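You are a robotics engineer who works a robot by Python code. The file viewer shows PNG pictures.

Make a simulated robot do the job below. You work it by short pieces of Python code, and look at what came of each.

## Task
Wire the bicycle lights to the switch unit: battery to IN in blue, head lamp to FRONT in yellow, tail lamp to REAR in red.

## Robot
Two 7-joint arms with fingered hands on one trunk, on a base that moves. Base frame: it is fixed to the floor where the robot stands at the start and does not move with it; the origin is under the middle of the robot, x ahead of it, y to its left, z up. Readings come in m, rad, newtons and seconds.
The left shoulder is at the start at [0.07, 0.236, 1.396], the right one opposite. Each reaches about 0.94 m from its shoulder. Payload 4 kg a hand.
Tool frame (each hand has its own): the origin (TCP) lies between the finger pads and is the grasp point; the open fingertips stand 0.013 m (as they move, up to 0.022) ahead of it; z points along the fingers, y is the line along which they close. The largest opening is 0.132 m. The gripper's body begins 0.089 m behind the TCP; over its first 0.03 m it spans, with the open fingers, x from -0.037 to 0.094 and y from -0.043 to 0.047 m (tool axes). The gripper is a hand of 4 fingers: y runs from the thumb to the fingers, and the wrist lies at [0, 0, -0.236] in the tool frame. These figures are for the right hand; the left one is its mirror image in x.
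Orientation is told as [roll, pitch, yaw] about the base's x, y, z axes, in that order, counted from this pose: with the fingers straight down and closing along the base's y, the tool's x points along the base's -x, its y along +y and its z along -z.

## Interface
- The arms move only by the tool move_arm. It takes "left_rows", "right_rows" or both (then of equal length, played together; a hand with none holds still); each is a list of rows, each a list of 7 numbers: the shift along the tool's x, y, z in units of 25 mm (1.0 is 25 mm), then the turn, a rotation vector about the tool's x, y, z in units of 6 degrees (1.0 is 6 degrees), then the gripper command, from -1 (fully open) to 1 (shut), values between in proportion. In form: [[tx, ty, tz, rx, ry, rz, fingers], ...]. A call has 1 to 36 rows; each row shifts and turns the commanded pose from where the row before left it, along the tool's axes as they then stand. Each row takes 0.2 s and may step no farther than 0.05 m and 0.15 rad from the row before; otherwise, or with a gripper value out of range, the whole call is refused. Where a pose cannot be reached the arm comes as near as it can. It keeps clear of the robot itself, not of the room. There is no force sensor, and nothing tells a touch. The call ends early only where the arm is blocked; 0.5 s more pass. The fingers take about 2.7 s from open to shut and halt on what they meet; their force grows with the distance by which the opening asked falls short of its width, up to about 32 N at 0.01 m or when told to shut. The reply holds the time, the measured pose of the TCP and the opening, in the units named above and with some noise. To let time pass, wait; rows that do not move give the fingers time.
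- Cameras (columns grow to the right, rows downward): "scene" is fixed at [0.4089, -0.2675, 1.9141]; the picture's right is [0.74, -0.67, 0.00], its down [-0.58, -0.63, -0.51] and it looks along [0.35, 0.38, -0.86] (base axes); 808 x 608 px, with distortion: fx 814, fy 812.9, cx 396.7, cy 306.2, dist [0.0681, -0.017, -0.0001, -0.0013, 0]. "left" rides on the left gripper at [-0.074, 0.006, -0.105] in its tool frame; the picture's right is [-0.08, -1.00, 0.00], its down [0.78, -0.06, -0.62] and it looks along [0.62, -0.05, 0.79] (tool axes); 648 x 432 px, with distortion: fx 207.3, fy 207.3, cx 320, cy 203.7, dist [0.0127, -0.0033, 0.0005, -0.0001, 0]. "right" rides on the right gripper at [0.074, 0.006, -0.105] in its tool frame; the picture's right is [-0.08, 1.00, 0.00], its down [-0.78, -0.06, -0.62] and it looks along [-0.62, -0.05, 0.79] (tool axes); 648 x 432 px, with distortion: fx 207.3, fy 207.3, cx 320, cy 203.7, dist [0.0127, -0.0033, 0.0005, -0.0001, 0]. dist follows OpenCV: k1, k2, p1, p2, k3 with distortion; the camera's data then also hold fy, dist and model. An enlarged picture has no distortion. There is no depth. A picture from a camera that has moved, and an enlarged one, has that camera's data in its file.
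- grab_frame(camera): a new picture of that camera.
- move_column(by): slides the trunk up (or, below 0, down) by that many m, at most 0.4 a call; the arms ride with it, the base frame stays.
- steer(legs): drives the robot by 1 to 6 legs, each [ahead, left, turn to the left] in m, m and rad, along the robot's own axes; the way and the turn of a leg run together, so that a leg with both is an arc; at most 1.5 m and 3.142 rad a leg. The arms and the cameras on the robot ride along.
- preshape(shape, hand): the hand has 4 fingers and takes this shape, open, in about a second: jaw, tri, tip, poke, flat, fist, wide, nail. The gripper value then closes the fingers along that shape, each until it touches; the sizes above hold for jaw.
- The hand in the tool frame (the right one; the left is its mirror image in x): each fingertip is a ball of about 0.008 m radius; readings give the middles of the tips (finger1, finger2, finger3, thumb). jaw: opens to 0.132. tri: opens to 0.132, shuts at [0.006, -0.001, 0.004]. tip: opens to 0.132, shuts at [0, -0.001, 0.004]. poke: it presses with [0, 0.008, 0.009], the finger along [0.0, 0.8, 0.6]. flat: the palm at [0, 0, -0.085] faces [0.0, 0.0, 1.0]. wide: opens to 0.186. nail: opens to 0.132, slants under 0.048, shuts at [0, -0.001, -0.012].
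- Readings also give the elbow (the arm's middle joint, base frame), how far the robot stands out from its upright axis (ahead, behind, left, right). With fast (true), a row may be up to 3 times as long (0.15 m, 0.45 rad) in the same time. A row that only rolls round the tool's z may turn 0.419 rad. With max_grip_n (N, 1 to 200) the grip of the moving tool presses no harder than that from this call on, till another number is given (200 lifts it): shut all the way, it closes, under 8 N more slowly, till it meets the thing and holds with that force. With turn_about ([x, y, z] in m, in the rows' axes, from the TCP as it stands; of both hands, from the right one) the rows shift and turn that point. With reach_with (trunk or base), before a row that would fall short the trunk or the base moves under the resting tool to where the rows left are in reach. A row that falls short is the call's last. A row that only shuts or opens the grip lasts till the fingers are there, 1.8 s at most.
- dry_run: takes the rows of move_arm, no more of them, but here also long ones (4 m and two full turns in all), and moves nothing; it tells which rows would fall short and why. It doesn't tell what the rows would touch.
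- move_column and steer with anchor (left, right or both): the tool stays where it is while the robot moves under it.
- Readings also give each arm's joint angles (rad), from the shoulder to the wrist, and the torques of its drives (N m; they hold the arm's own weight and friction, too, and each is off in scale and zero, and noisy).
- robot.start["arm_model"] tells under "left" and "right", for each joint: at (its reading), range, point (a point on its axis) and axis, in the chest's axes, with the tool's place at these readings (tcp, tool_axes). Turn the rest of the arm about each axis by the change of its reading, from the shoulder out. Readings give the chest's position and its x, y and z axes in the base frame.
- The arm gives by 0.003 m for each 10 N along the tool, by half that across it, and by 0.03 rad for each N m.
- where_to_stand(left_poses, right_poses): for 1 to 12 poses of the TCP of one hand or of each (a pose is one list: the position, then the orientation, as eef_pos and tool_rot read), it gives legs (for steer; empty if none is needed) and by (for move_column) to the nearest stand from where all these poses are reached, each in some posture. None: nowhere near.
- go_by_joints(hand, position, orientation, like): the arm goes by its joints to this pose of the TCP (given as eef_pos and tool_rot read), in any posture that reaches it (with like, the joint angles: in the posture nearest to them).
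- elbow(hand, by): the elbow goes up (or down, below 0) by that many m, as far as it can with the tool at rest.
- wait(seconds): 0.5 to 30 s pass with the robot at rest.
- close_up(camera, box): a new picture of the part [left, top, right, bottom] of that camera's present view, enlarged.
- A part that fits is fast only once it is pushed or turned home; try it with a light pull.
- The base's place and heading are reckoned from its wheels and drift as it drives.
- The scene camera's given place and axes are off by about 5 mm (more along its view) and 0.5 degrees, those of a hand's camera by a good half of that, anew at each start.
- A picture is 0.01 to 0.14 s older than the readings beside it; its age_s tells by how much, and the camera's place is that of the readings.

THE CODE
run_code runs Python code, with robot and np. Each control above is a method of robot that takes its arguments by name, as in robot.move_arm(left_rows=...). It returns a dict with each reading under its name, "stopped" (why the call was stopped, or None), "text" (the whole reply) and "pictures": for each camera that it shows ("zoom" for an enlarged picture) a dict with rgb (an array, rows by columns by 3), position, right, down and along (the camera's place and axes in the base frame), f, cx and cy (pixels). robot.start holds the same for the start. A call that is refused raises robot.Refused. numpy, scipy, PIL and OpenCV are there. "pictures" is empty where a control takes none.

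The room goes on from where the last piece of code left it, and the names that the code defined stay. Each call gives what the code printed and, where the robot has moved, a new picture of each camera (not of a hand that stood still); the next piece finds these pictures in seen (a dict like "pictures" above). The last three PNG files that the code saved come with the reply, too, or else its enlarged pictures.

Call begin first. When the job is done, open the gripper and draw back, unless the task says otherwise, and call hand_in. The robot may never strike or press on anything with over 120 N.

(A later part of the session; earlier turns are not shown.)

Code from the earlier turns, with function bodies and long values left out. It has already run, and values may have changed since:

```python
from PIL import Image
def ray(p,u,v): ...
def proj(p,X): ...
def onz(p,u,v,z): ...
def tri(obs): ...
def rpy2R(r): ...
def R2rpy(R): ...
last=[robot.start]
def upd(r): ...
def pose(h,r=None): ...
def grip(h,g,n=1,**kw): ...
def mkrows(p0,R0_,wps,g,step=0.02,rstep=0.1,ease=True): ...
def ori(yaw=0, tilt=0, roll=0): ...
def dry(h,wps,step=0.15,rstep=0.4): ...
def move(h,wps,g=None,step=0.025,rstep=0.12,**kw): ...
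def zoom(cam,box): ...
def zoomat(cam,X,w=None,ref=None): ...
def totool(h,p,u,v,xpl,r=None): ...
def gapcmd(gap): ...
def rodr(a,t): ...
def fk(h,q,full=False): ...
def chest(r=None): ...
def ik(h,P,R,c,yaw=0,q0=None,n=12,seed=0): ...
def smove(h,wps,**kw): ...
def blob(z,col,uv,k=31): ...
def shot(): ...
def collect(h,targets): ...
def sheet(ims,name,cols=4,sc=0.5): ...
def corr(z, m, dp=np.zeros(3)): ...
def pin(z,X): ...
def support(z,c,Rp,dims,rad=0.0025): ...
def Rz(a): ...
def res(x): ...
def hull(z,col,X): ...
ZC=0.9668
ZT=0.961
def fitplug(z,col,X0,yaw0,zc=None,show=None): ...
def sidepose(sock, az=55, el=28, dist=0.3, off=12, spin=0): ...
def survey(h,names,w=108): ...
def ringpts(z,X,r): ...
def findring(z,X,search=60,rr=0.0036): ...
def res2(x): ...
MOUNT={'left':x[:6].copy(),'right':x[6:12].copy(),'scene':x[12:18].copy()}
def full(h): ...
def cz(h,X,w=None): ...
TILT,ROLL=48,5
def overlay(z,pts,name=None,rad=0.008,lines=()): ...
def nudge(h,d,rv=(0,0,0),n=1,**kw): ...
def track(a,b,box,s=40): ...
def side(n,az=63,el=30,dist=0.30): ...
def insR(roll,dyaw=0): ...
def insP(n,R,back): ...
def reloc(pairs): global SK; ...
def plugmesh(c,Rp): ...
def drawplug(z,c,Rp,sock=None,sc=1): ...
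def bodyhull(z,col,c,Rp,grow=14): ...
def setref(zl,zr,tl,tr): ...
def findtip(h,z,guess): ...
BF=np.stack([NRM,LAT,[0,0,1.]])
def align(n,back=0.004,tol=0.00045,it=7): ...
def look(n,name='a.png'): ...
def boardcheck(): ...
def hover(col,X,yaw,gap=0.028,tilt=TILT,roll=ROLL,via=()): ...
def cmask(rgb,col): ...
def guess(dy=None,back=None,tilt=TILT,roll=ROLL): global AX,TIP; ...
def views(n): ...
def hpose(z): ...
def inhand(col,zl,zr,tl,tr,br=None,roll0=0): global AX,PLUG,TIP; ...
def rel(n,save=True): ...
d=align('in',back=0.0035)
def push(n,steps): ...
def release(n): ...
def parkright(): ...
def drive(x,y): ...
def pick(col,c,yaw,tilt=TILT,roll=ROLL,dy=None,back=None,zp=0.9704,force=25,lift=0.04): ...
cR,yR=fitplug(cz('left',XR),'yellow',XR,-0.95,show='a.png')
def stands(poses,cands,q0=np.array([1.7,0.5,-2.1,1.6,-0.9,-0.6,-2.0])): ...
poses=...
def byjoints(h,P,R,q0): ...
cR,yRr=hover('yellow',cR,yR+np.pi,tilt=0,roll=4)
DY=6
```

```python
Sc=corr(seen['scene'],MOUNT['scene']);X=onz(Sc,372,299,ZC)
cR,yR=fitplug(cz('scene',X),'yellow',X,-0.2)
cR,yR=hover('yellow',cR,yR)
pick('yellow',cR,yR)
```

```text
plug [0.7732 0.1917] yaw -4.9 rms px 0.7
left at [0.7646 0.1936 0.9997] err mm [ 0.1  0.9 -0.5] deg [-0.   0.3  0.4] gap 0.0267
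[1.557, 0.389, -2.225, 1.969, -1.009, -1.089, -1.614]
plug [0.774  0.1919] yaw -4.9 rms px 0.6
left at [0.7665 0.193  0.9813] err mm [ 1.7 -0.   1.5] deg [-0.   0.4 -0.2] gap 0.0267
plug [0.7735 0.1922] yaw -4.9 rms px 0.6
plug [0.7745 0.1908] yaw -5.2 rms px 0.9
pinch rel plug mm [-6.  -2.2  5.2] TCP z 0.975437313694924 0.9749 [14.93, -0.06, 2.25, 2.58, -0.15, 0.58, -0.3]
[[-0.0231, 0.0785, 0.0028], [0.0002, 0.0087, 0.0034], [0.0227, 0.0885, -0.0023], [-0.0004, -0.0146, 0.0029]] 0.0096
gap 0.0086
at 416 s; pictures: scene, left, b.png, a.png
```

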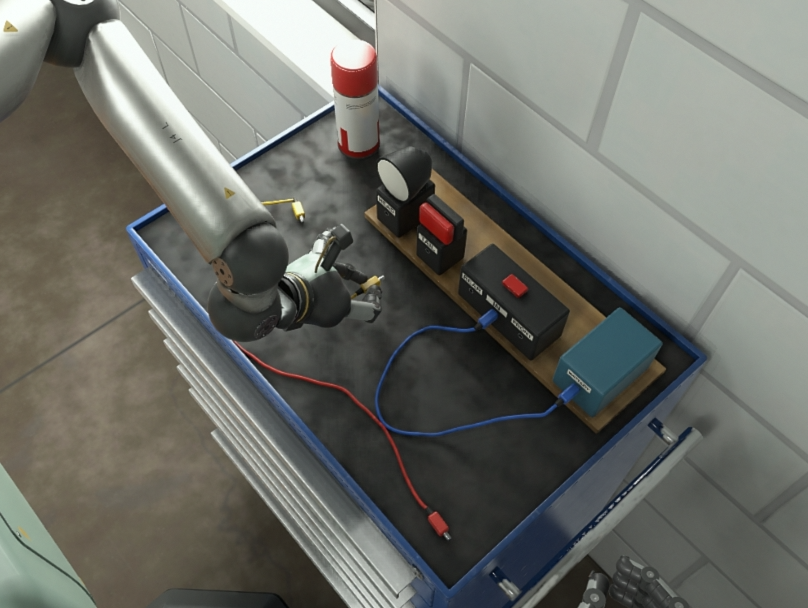

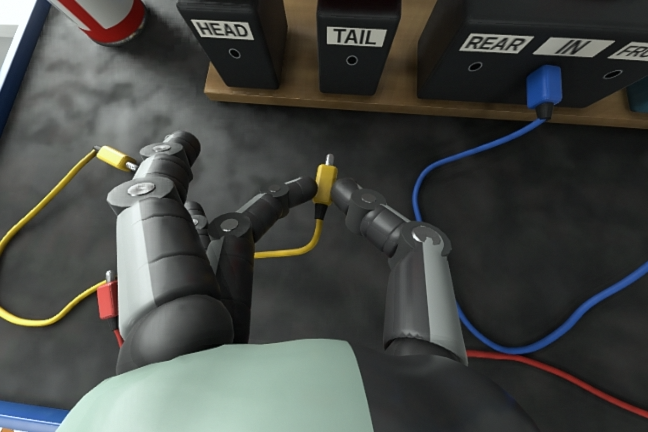

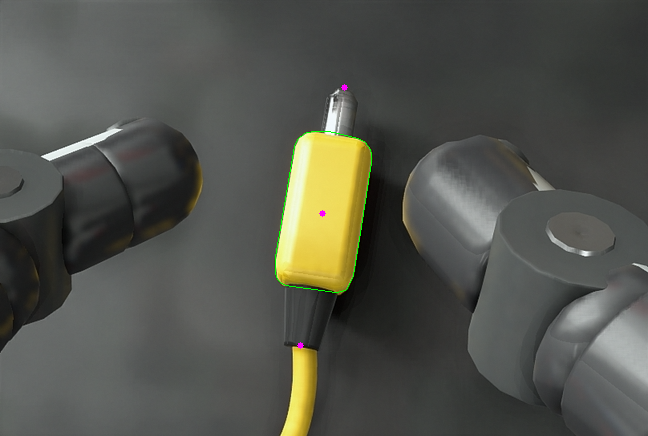

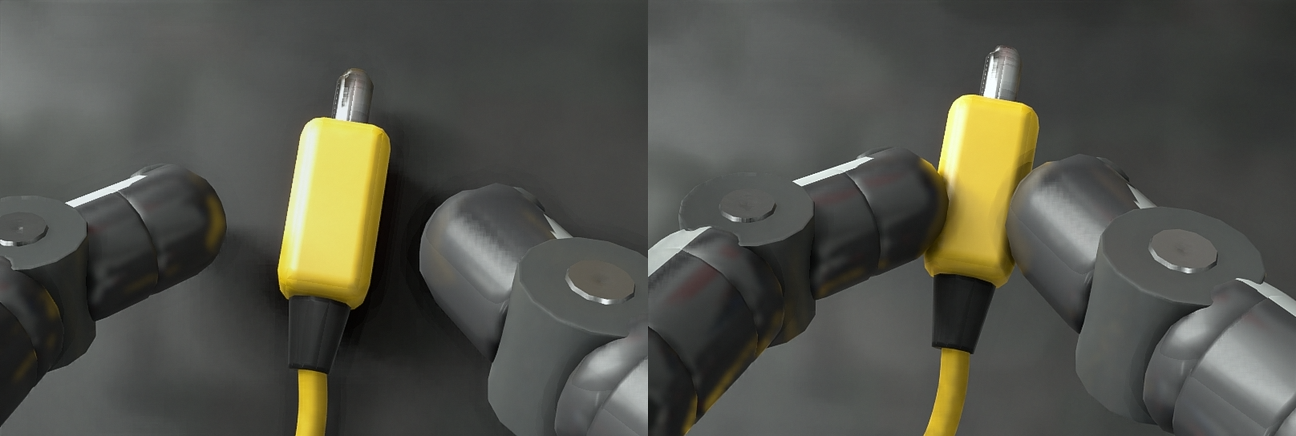

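```python
guess();Ri=insR(15)
r=smove('left',[([0.76,0.17,1.06],ori(3,TILT,8)),(insP('front',Ri,0.045)+[0,0,0.04],Ri),(insP('front',Ri,0.035),Ri)],step=0.012,rstep=0.06);print(r['left_joint angles'])
side('front')
reloc([('left','front'),('left','rear'),('right','front'),('right','rear')])
r=smove('left',[(insP('front',Ri,0.018),Ri)],step=0.006)
zl,zr=views('front')
```

```text
left at [0.7924 0.0037 1.0182] err mm [-0.7 -1.2  1.4] deg [ 0.1  0.1 -0.4] gap 0.0085
[1.58, -0.375, -2.257, 1.351, -1.375, -0.614, -1.276]
right at [ 0.7711 -0.1614  1.0525] err mm [2.2 0.3 1.5] deg [ 0.2 -0.2  0.1] gap 0.0047
left front 70 [  1.8 -12.8]
left rear 76 [ -3.5 -12.8]
right front 32 [0.2 8.2]
right rear 25 [1.  7.2]
shift mm [ 0.5432  0.0289 -0.134 ] res [-0.3  1.9  1.1  2.2  0.7 -2.9  0.4 -3.  -0.3]
left at [0.8097 0.0059 1.016 ] err mm [-0.9  1.2 -0.7] deg [-0.1 -0.1  0.1] gap 0.008
guess px [[347.5118  76.4486]] [[323.5593 217.2469]]
at 424 s; pictures: scene, right, left, a.png, b.png
```

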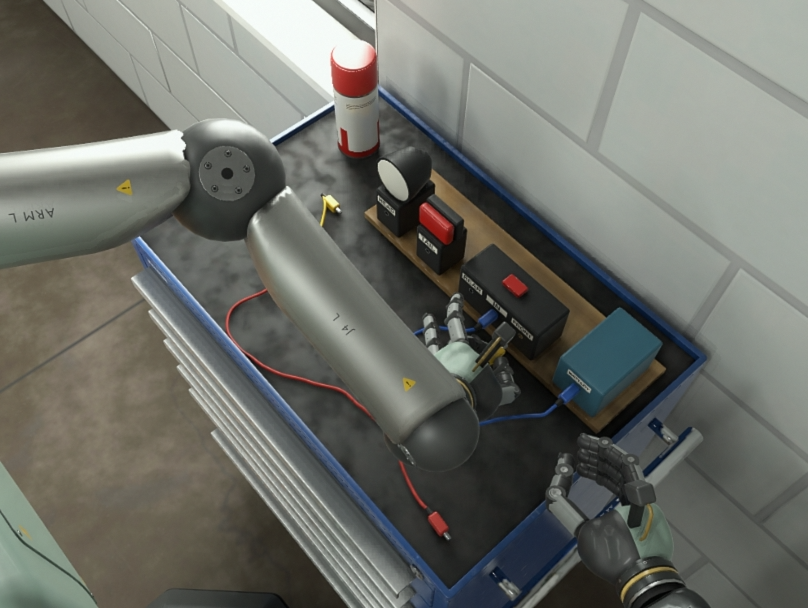

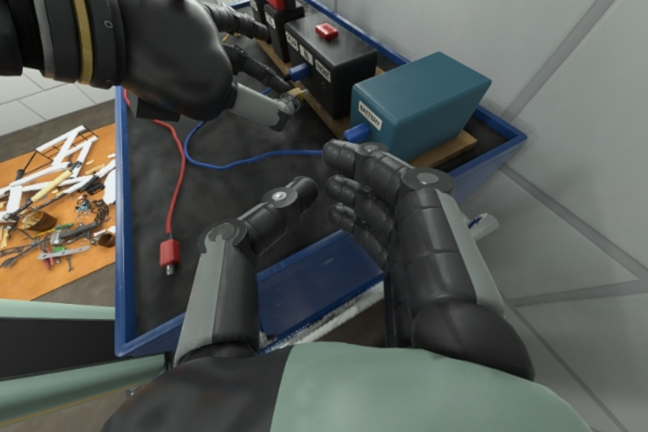

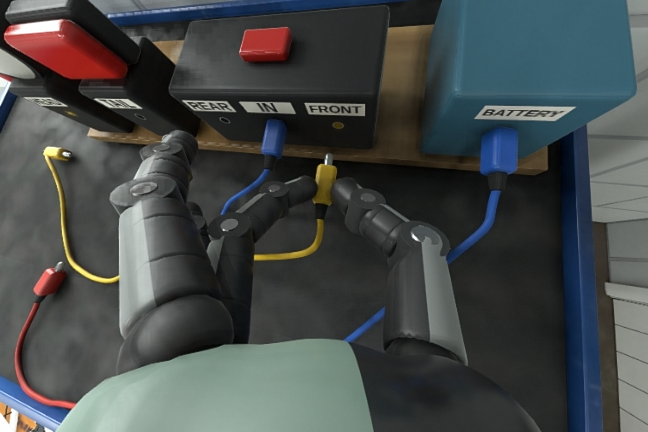

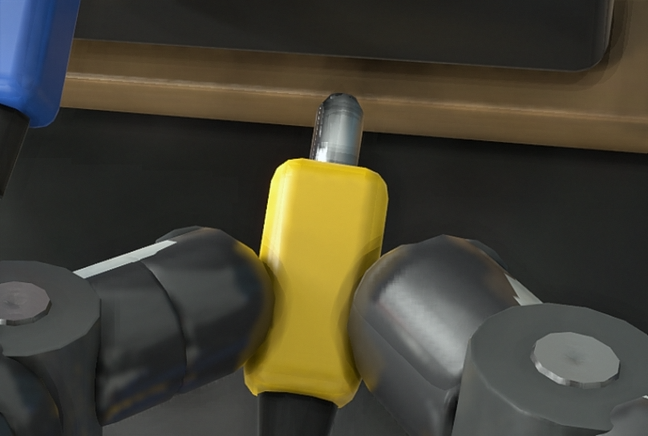

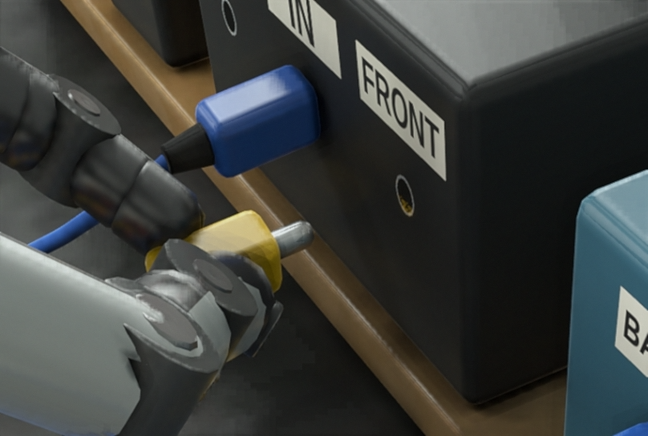

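```python
inhand('yellow',zl,zr,(343,96),(311,232),(276,244))
Ri=insR(15)
r=smove('left',[(insP('front',Ri,0.025),Ri)],step=0.004,rstep=0.04)
r=upd(robot.steer(legs=[[-0.03,-0.09,0]],anchor='both'));print(r['robot x, y, heading'],r['left_eef_pos'],r['left_joint angles'],r['right_eef_pos'])
reloc([('left','front'),('left','rear'),('right','front'),('right','rear')])
r=smove('left',[(insP('front',Ri,0.016),Ri)],step=0.004,rstep=0.04)
import shutil;shutil.copy('b.png','c.png')
zl,zr=views('front')
```

```text
tri err [0.0007, 0.0007] TIP [-0.0145 -0.0038  0.0295] centre [-0.0008 -0.0015  0.0115] yaw 0.8 pitch up -4.9 turn [1.  5.1 0.6] rms 0.91
left at [0.8035 0.0056 1.0145] err mm [-0.2  0.8 -0.6] deg [-0.1  0.   0.2] gap 0.008
[0.1732, -0.0365, 0.008] [0.8046, 0.0036, 1.0146] [1.574, -0.131, -2.292, 1.503, -1.286, -0.843, -1.337] [0.7726, -0.1644, 1.0527]
left front 75 [ 9.  -1.2]
left rear 75 [ 3.8 -1. ]
right front 32 [ 1.2 -0.8]
right rear 25 [ 1.8 -1.2]
shift mm [ 0.0382 -0.816   0.2991] res [-0.5 -0.1  0.1 -0.2  0.2  0.4 -0.2  0.5  0.6]
left at [0.8125 0.0042 1.0157] err mm [-0.2  0.3  0.3] deg [-0.   0.2 -0.3] gap 0.008
guess px [[345.9143  80.8566]] [[323.7453 217.5871]]
at 429 s; pictures: scene, left, c.png, a.png, b.png
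```

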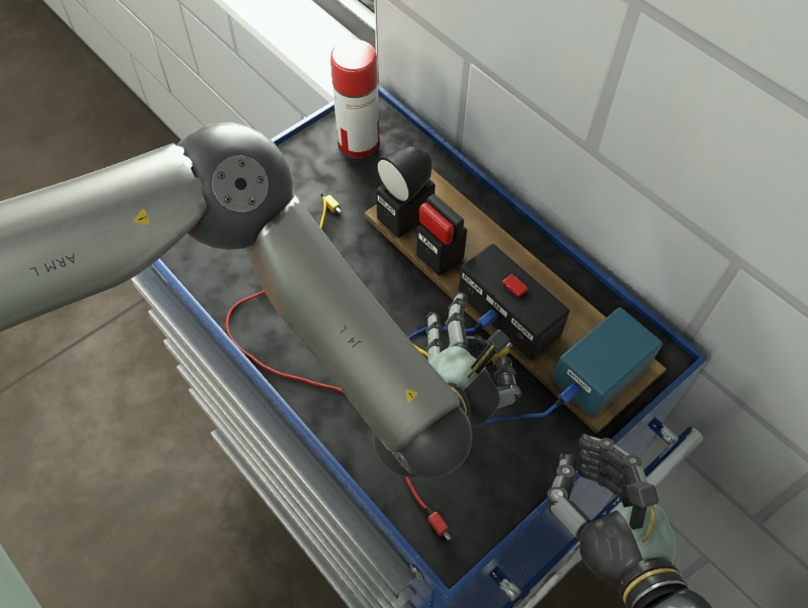

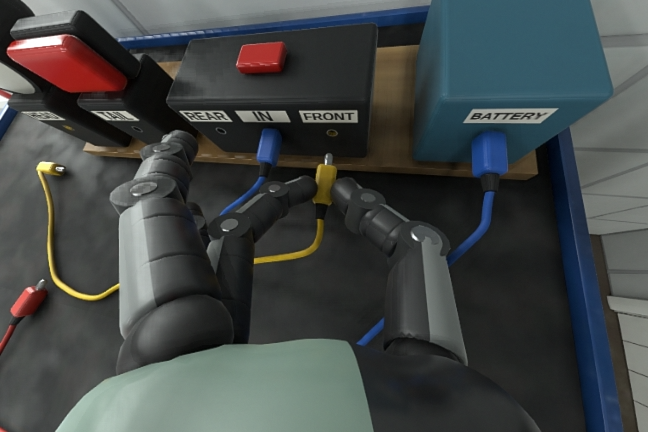

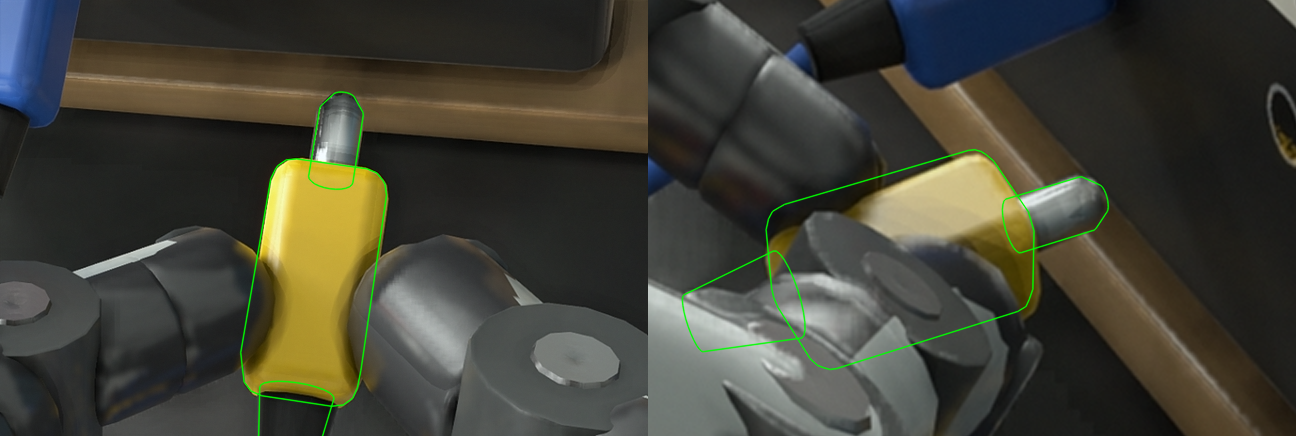

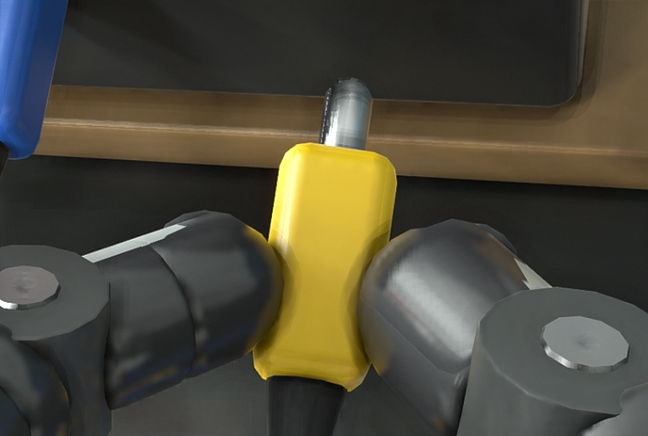

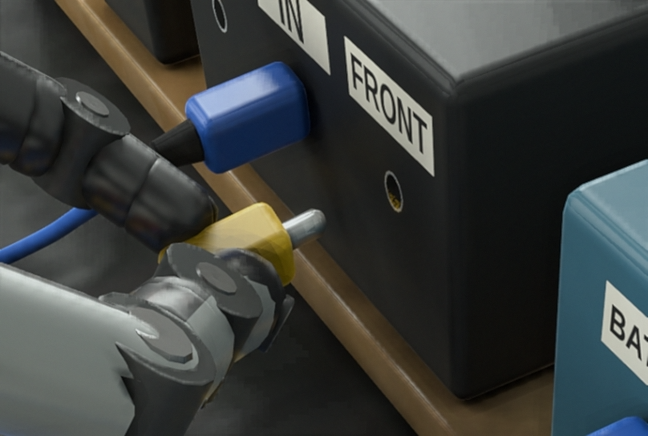

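```python
inhand('yellow',zl,zr,(352,81),(324,219),(288,233))
shutil.copy('b.png','c.png')
d=align('front',back=0.0035);print(last[0]['left_joint torques'])
if max(abs(d[1]),abs(d[2]))<0.0007:
    nudge('left',BF.T@np.array([0.004-d[0],-d[1],-d[2]+0.0003]),n=5);look('front','b.png')
```

```text
tri err [0.0001, 0.0001] TIP [-0.0189 -0.0031  0.0212] centre [-0.0099 -0.0008  0.0004] yaw 2.4 pitch up -13.5 turn [ 1.1 13.7  0.9] rms 3.31
tip-socket mm (in,left,up) [-14.78  -0.11  -0.71] by readings [-20.4  -2.5   8.8] res px 2.8 [(0.97, 66), array([-0. ,  0.2]), (0.47, 31)]
Traceback (most recent call last):
  File "code90", line 3, in <module>
    d=align('front',back=0.0035);print(last[0]['left_joint torques'])
  File "code57", line 35, in align
    d=rel(n)
  File "code72", line 41, in rel
    if np.abs(s.fun).max()>4 or np.linalg.norm(s.x-(T-SK[n]))>0.005: raise RuntimeError('views disagree')
                                                                     ^^^^^^^^^^^^^^^^^^^^^^^^^^^^^^^^^^^^
RuntimeError: views disagree
at 429 s; pictures: b.png, c.png, a.png
```

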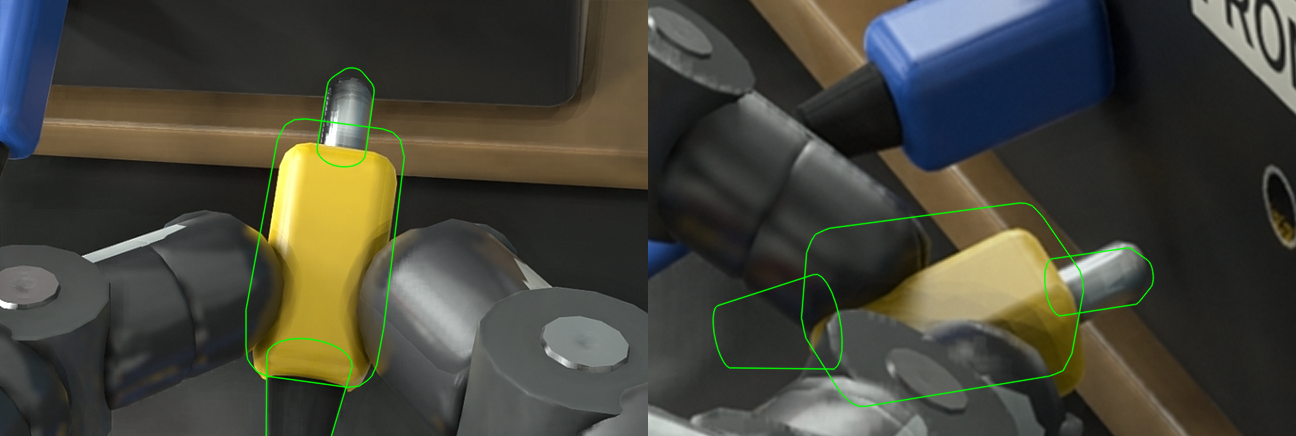

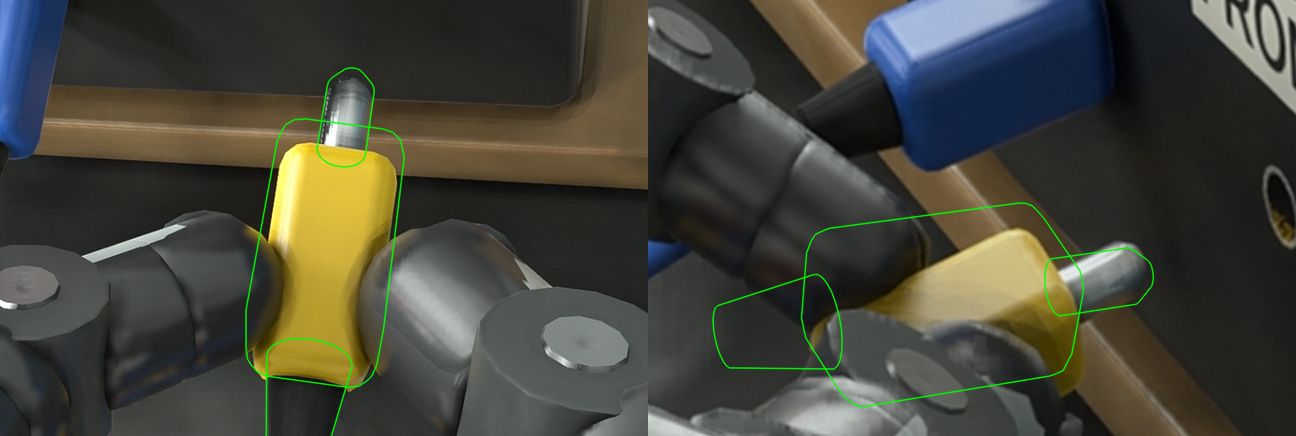

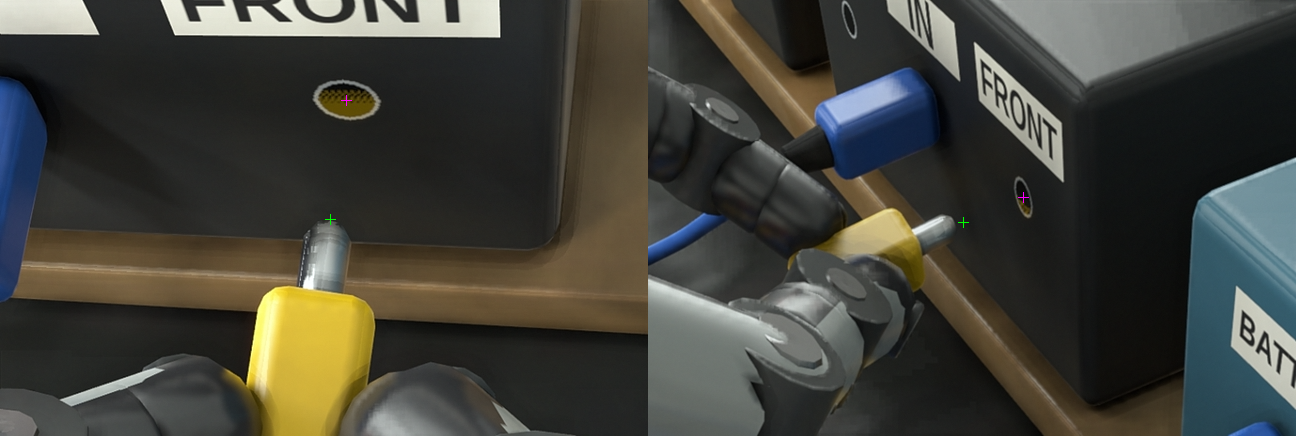

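```python
print(zl['rgb'][150,500],zl['rgb'][160,250],zl['rgb'][150,450],zl['rgb'][200,340],zr['rgb'][220,250],zr['rgb'][255,280],zr['rgb'][260,310],zr['rgb'][190,232])
def cmask(rgb,col):
    r,g,b=[rgb[...,i].astype(int) for i in range(3)]
    if col=='blue': return (b-r>30)&(b>60)&(b-g>18)&((b>1.3*g)|(b>165))
    if col=='yellow': return (g>0.72*r)&(((g-b>30)&(g>150))|((g>75)&(b<0.42*g)))
    if col=='red': return (r-np.maximum(g,b)>35)&(r>70)&(g-b<22)
AX=(np.array([-0.0145,-0.0038,0.0295])-[-0.0008,-0.0015,0.0115]);AX/=np.linalg.norm(AX)
inhand('yellow',zl,zr,(352,81),(324,219),(288,233))
d=rel('front')
```

```text
[118  94  61] [102  81  53] [114  92  58] [227 193  60] [204 188 130] [84 70  8] [75 61 41] [113  92  58]
tri err [0.0001, 0.0001] TIP [-0.0139 -0.0039  0.0311] centre [ 0.0001 -0.0016  0.0134] yaw -1.3 pitch up 0.9 turn [ 3.2 -1.2  0. ] rms 0.54
tip-socket mm (in,left,up) [-16.23  -0.24  -0.18] by readings [-15.6  -0.3  -1. ] res px 0.1 [(1.0, 64), array([-0.5,  0.2]), (1.0, 29)]
at 429 s; pictures: b.png, a.png
```

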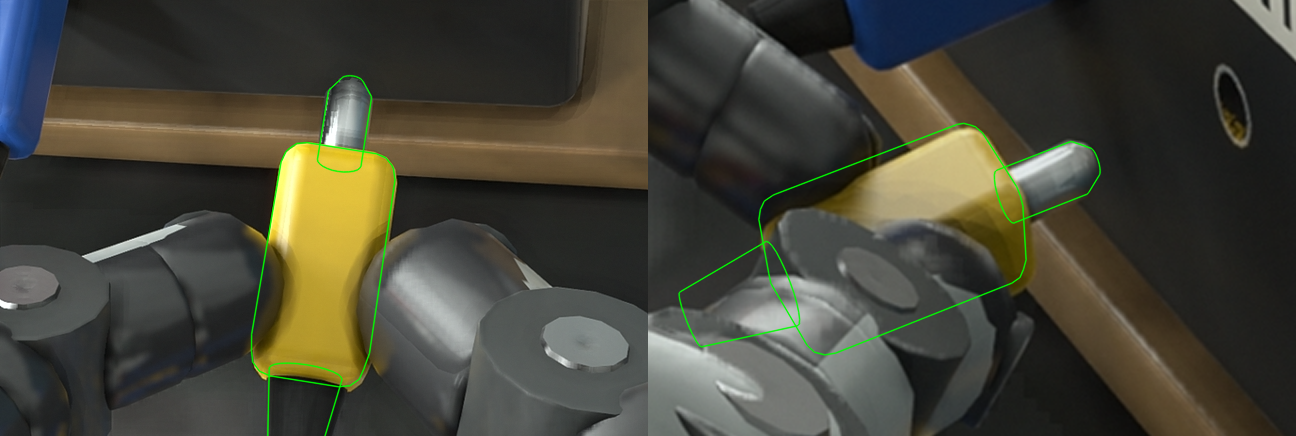

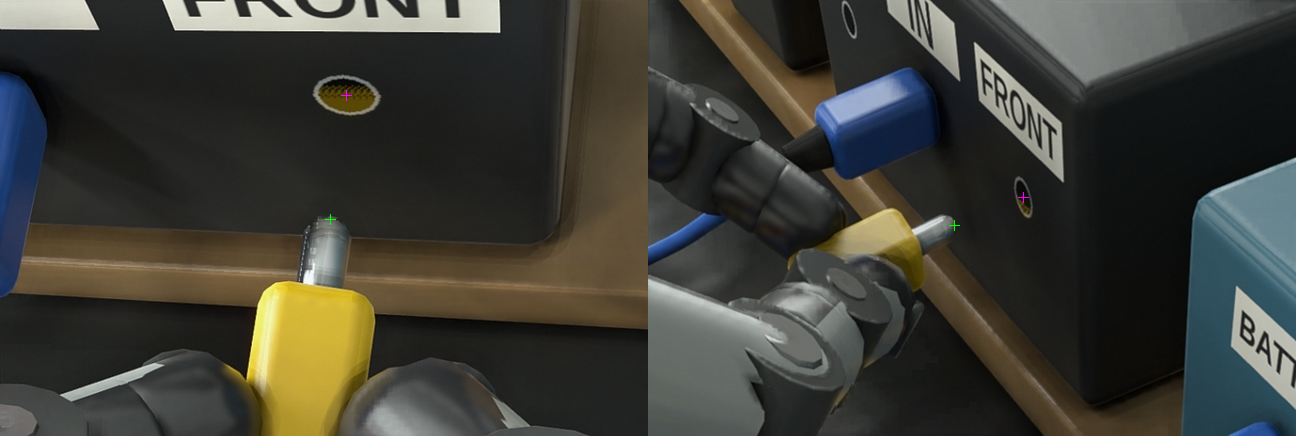

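```python
def start(n):
    d=align(n,back=0.0035);print(last[0]['left_joint torques'])
    if max(abs(d[1]),abs(d[2]))<0.0007:
        nudge('left',BF.T@np.array([0.004-d[0],-d[1],-d[2]+0.0003]),n=5);look(n,'b.png')
start('front')
```

```text
tip-socket mm (in,left,up) [-16.23  -0.24  -0.18] by readings [-15.6  -0.3  -1. ] res px 0.0 [(1.0, 63), array([-0.5,  0.3]), (1.0, 28)]
tip-socket mm (in,left,up) [-5.72  0.22  0.19] by readings [-4.5  1.5 -0.7] res px 0.5 [(1.0, 57), array([-0.1,  0.3]), (0.97, 28)]
tip-socket mm (in,left,up) [-3.17 -0.04  0.2 ] by readings [-1.9  1.  -1. ] res px 0.5 [(1.0, 59), array([0. , 0.6]), (0.94, 25)]
[20.81, -1.45, 4.58, 0.15, -0.37, -0.74, -0.16]
tip by readings [ 2.6  1.1 -0.7] torq [21.86, 0.2, 4.81, -1.24, -0.4, -0.95, -0.12] idle [-0.0226, 0.0782, 0.0045]
at 432 s; pictures: scene, left, a.png, b.png
```

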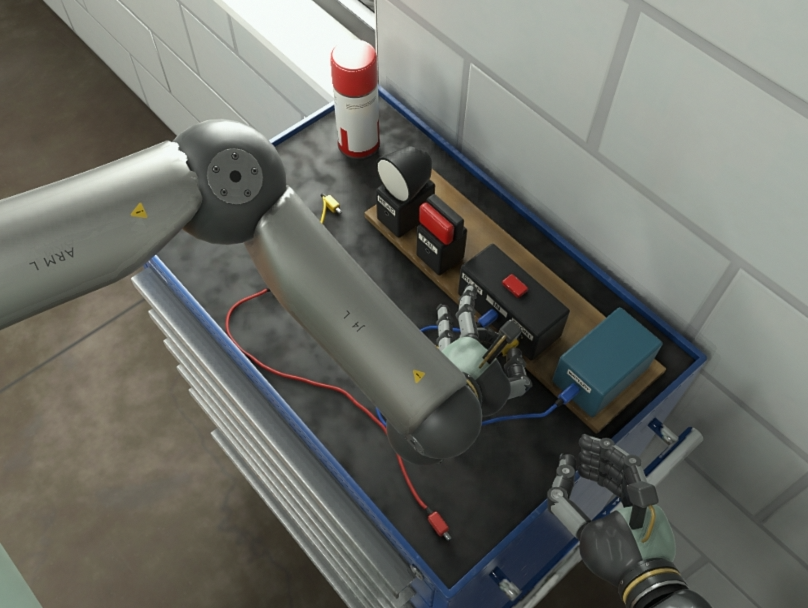

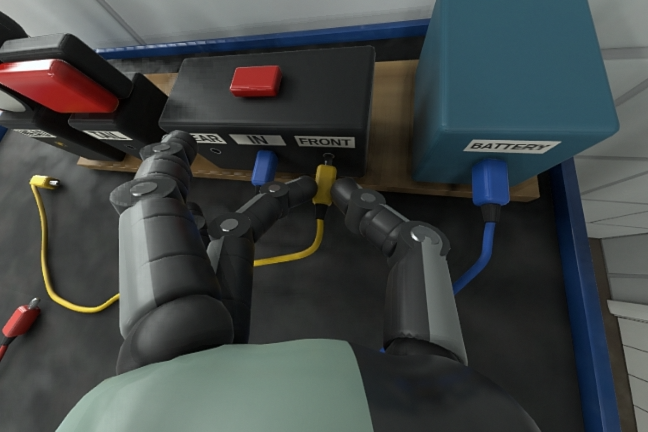

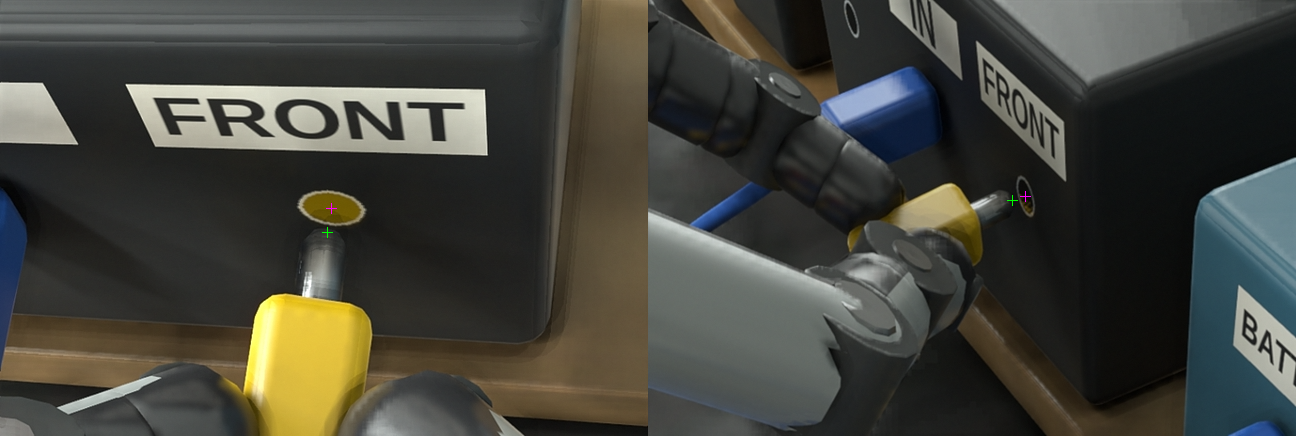

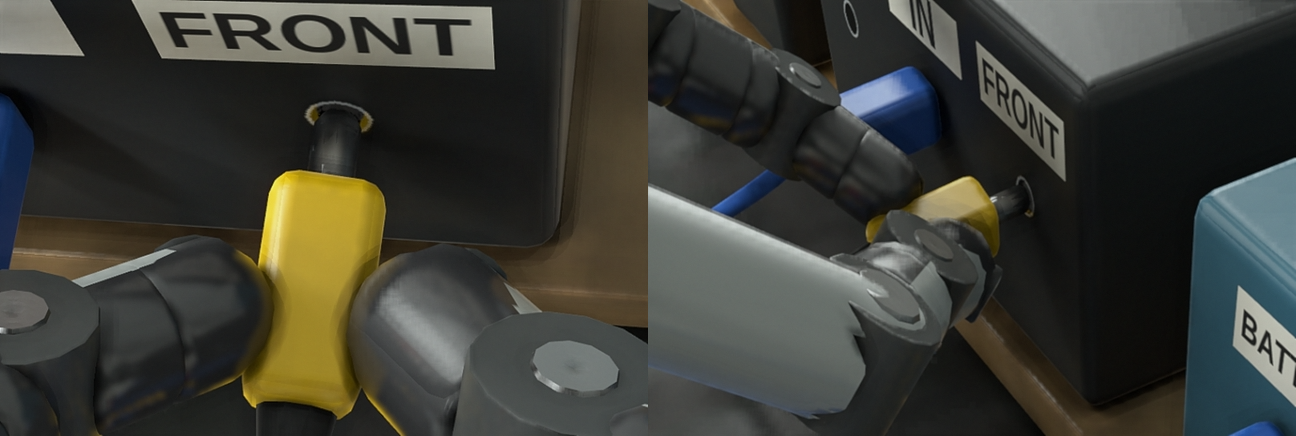

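```python
push('front',[0.005,0.004,0.003,0.003])
```

```text
tip by readings [ 8.   0.2 -1.7] torq [23.38, 0.84, 4.96, -1.53, -0.35, -1.37, -0.19] idle [-0.0226, 0.0782, 0.0045]
tip by readings [ 6.7  0.  -1.1] torq [25.21, 0.8, 4.53, -3.46, 0.08, -1.97, -0.16] idle [-0.0226, 0.0782, 0.0045]
tip by readings [12.1 -0.4 -1.4] torq [24.27, 0.75, 4.41, -2.85, 0.06, -1.89, -0.11] idle [-0.0226, 0.0782, 0.0045]
tip by readings [13.4  0.3 -1.7] torq [24.32, 0.66, 4.8, -4.09, 0.46, -1.99, -0.17] idle [-0.0226, 0.0782, 0.0045]
at 436 s; pictures: scene, left, a.png
```

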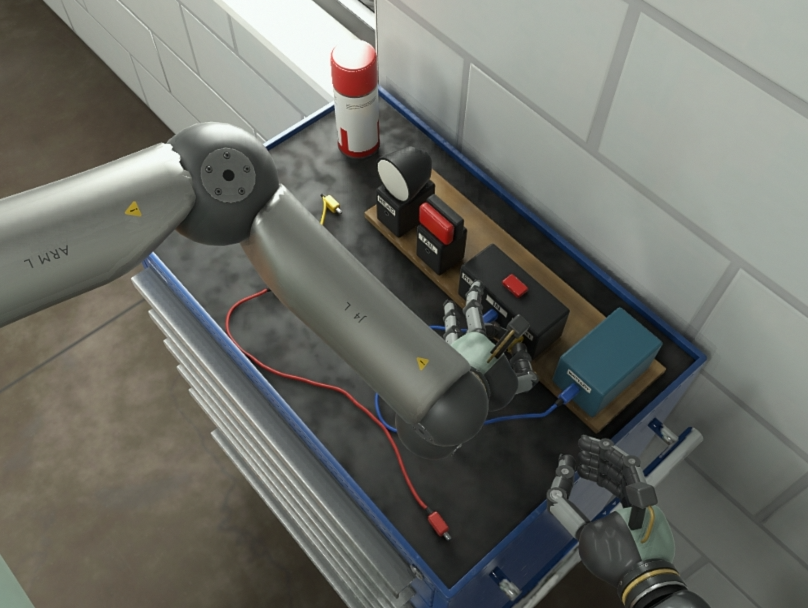

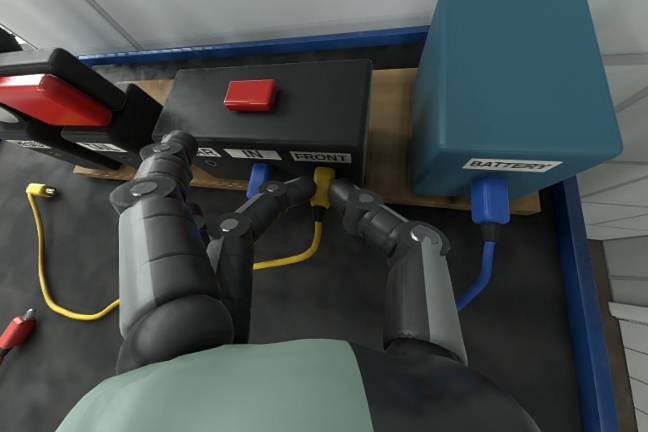

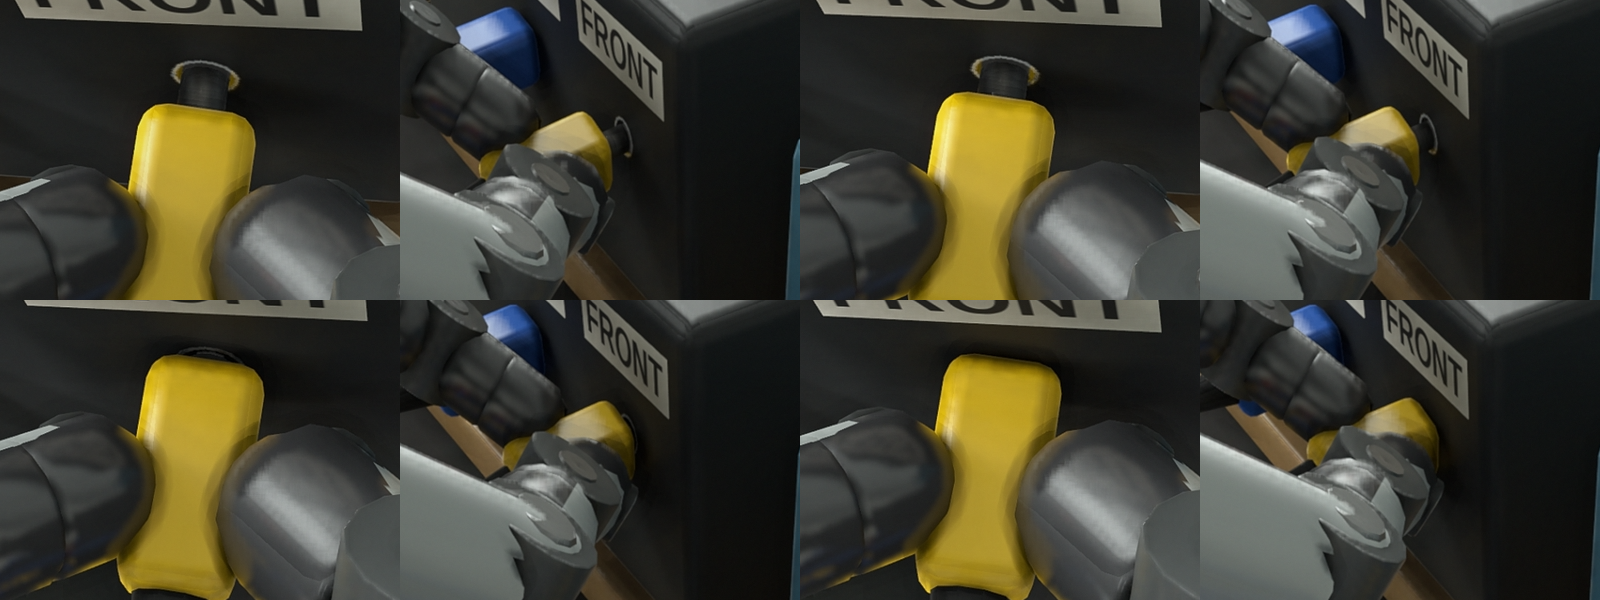

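```python
push('front',[0.002,-0.0115,0.0085,-0.005])
release('front')
r=smove('left',[([0.77,0.02,1.12],ori(0,48,5)),([0.70,0.28,1.12],ori(0,40,0))]);print(r['left_joint angles'])
```

```text
tip by readings [13.8 -0.3 -0.5] torq [25.96, 1.02, 4.04, -5.0, 0.79, -2.45, -0.13] idle [-0.0226, 0.0782, 0.0045]
tip by readings [12.7  0.8  0. ] torq [19.39, 0.19, 4.52, 0.78, -0.77, -0.08, -0.12] idle [-0.0226, 0.0782, 0.0045]
tip by readings [14.1  0.1 -1.9] torq [24.97, 1.21, 4.5, -3.62, -0.12, -1.85, -0.13] idle [-0.0226, 0.0782, 0.0045]
tip by readings [13.8  0.2 -1.6] torq [21.94, 0.09, 4.64, -1.14, -0.33, -1.22, -0.16] idle [-0.0226, 0.0782, 0.0045]
tip by readings [-2.2  0.8 41.4] torq [20.53, -0.35, 5.53, -0.47, -0.56, -0.75, -0.14] idle [-0.0234, 0.0985, -0.008]
left at [0.6968 0.2791 1.119 ] err mm [-3.2 -0.9 -1. ] deg [-0.3 -0.2  0. ] gap 0.0253
[1.855, 1.297, -2.133, 2.321, -0.817, -0.691, -2.367]
at 449 s; pictures: scene, left, a.png, b.png
```

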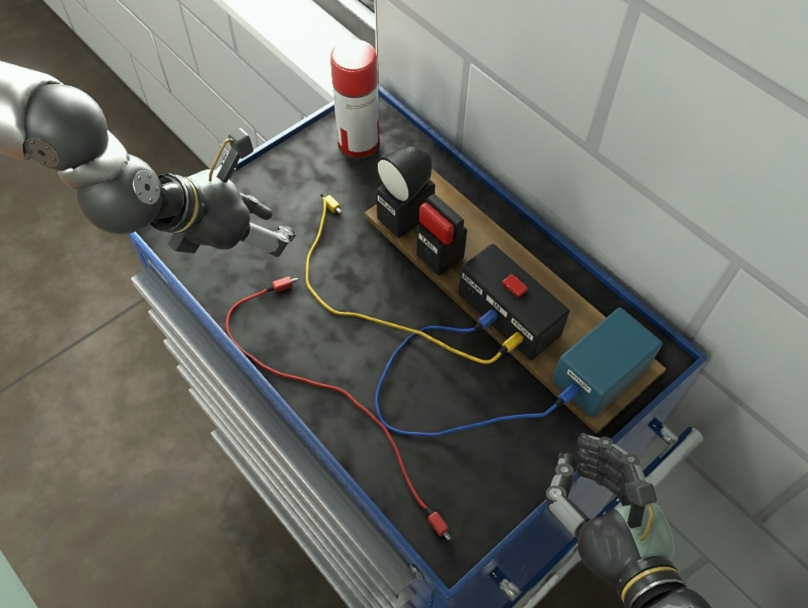

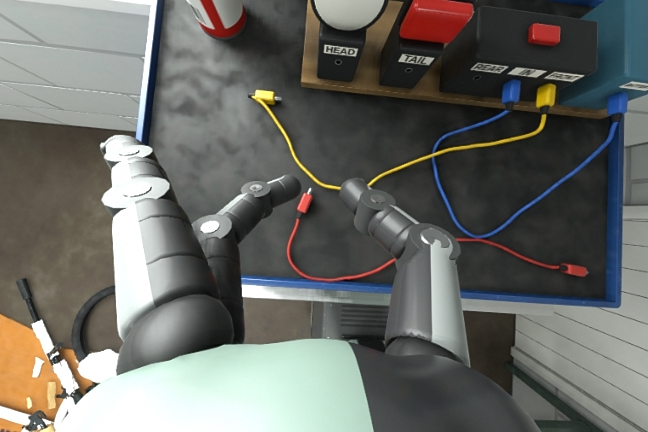

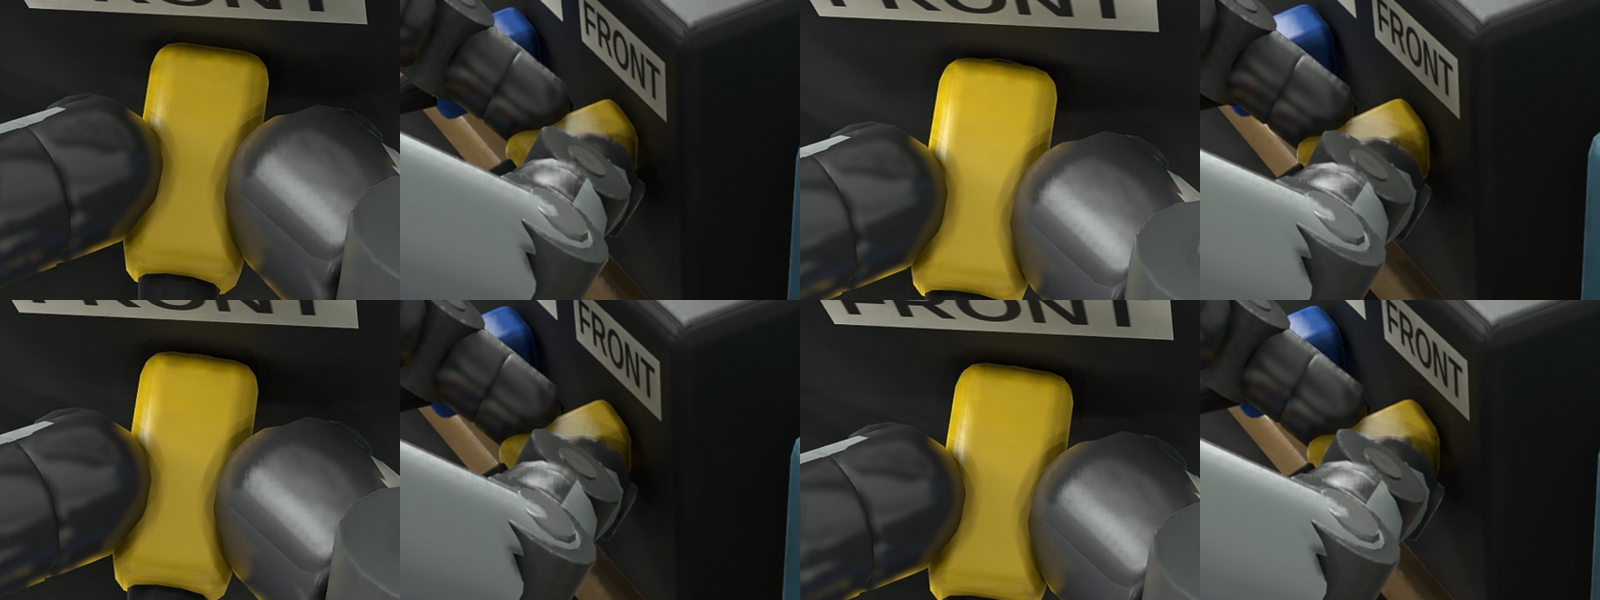

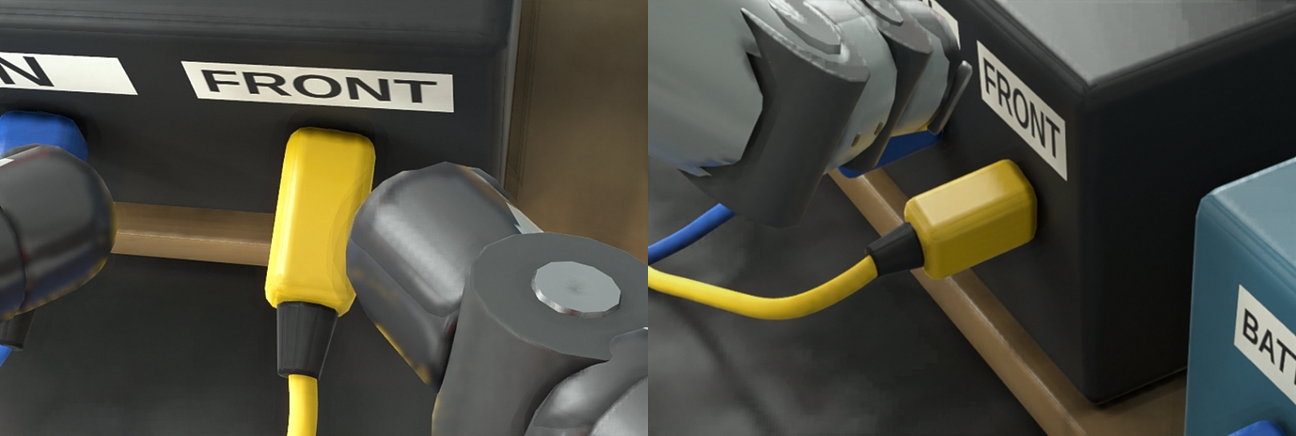

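```python
f=full('left');X=onz(f,264,97,ZC);print(X)
z=cz('left',X);cL,yL=fitplug(z,'yellow',X,-1.6,show='a.png');zs=cz('scene',X);Image.fromarray(zs['rgb']).save('b.png')
hd=np.degrees(yL)+182
print(dry('left',[([0.76,0.36,1.12],ori(hd,0,4)),(cL+[0,0,0.1],ori(hd,-5,4)),(cL+[0,0,0.008],ori(hd,-5,4)),([0.79,0.37,1.0],ori(hd+20,-5,4)),([0.78,0.37,1.0],ori(185,-5,4)),([0.78,0.37,0.975],ori(185,-5,4))],0.05,0.2))
stands([(cL+[0,0,0.008],ori(hd,-5,4)),([0.78,0.37,0.975],ori(185,-5,4)),([0.78,0.37,0.975],ori(10,48,5)),(insP('head',insR(5),-0.01),insR(5))],[(0.173,-0.036,1.426),(0.2,0.06,1.426),(0.2,0.12,1.426),(0.2,0.10,1.38)],q0=np.array([1.7,0.5,-2.1,1.4,-1.0,0,-0.8]))
```

```text
[0.8385 0.3584 0.9668]
plug [0.8379 0.3569] yaw -91.1 rms px 2.5
every row is in reach
left fingertips at the last pose, as now bent (base frame): [[0.765, 0.272, 0.989], [0.782, 0.351, 0.973], [0.811, 0.273, 0.997], [0.778, 0.393, 0.971]]
(0.173, -0.036, 1.426) [0.02, 0.37, 0.14, 0.31]
(0.2, 0.06, 1.426) [0.32, 0.38, 0.36, 0.54]
(0.2, 0.12, 1.426) [0.33, 0.38, 0.52, 0.65]
(0.2, 0.1, 1.38) [0.31, 0.35, 0.5, 0.56]
at 449 s; pictures: scene, a.png, b.png
```

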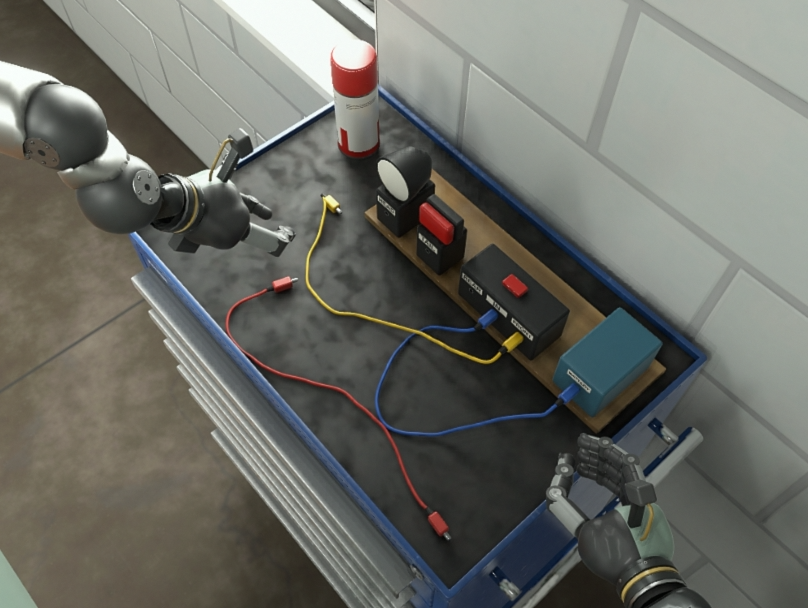

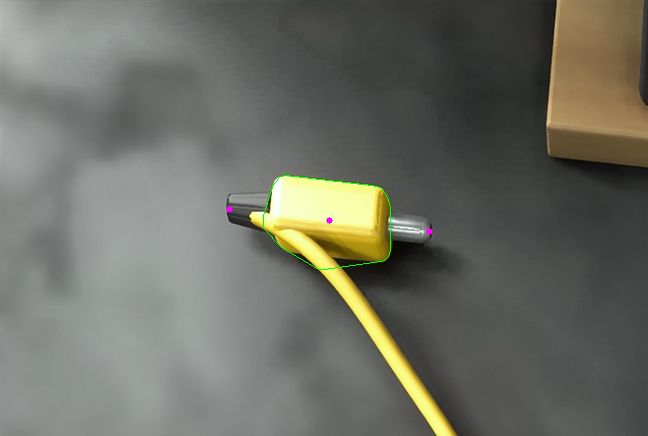

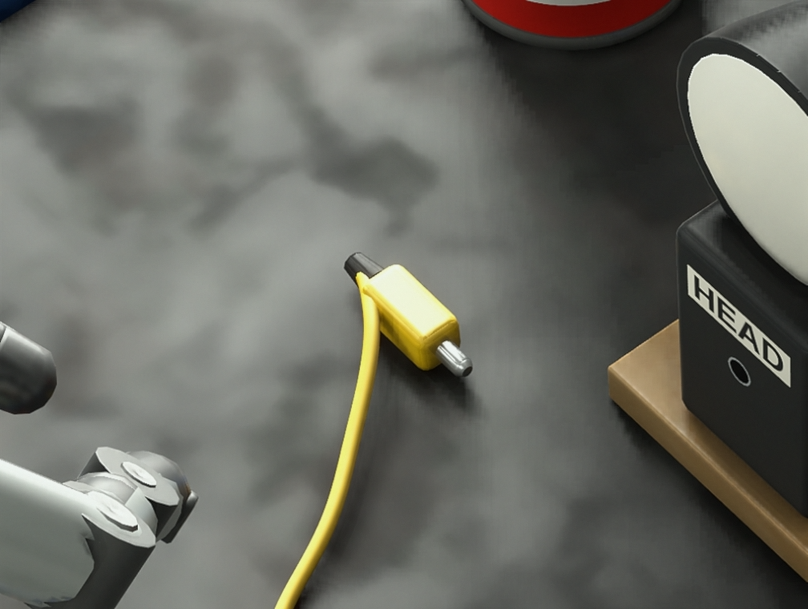

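```python
parkright()
drive(0.20,0.09)
z=cz('left',cL);cL,yL=fitplug(z,'yellow',cL,yL)
r=grip('left',gapcmd(0.003),n=3);print(r['left_fingertips'])
Rp_=ori(0,25,5);TH_=np.array([0,-0.010,0.004])
def th(x,y,z=ZT+0.0125): return (np.array([x,y,z])-Rp_@TH_,Rp_)
x0_,y0_=cL[0],cL[1]+0.015
r=smove('left',[th(0.80,y0_,1.08),th(x0_+0.028,y0_,1.01),th(x0_+0.028,y0_)],step=0.015)
z=cz('left',cL,w=200)
```

```text
right at [ 0.6437 -0.3668  1.1401] err mm [ 0.5 -0.4  0.1] deg [ 0.1 -0.3  0.2] gap 0.0047
base [0.2035, 0.0912, -0.001] [0.7244, 0.4058, 1.1188] [0.6728, -0.2401, 1.1423]
plug [0.8377 0.3559] yaw -90.8 rms px 1.1
[[-0.0223, 0.0991, -0.0093], [-0.0001, 0.0087, 0.0059], [0.024, 0.1035, -0.013], [-0.0005, -0.0117, 0.0041]]
left at [0.8661 0.38   0.9771] err mm [ 2.1 -0.5 -0.9] deg [-0.  -0.2 -0.1] gap 0.0018
at 460 s; pictures: scene, right, left, 842_zoom.png, 847_zoom.png
```

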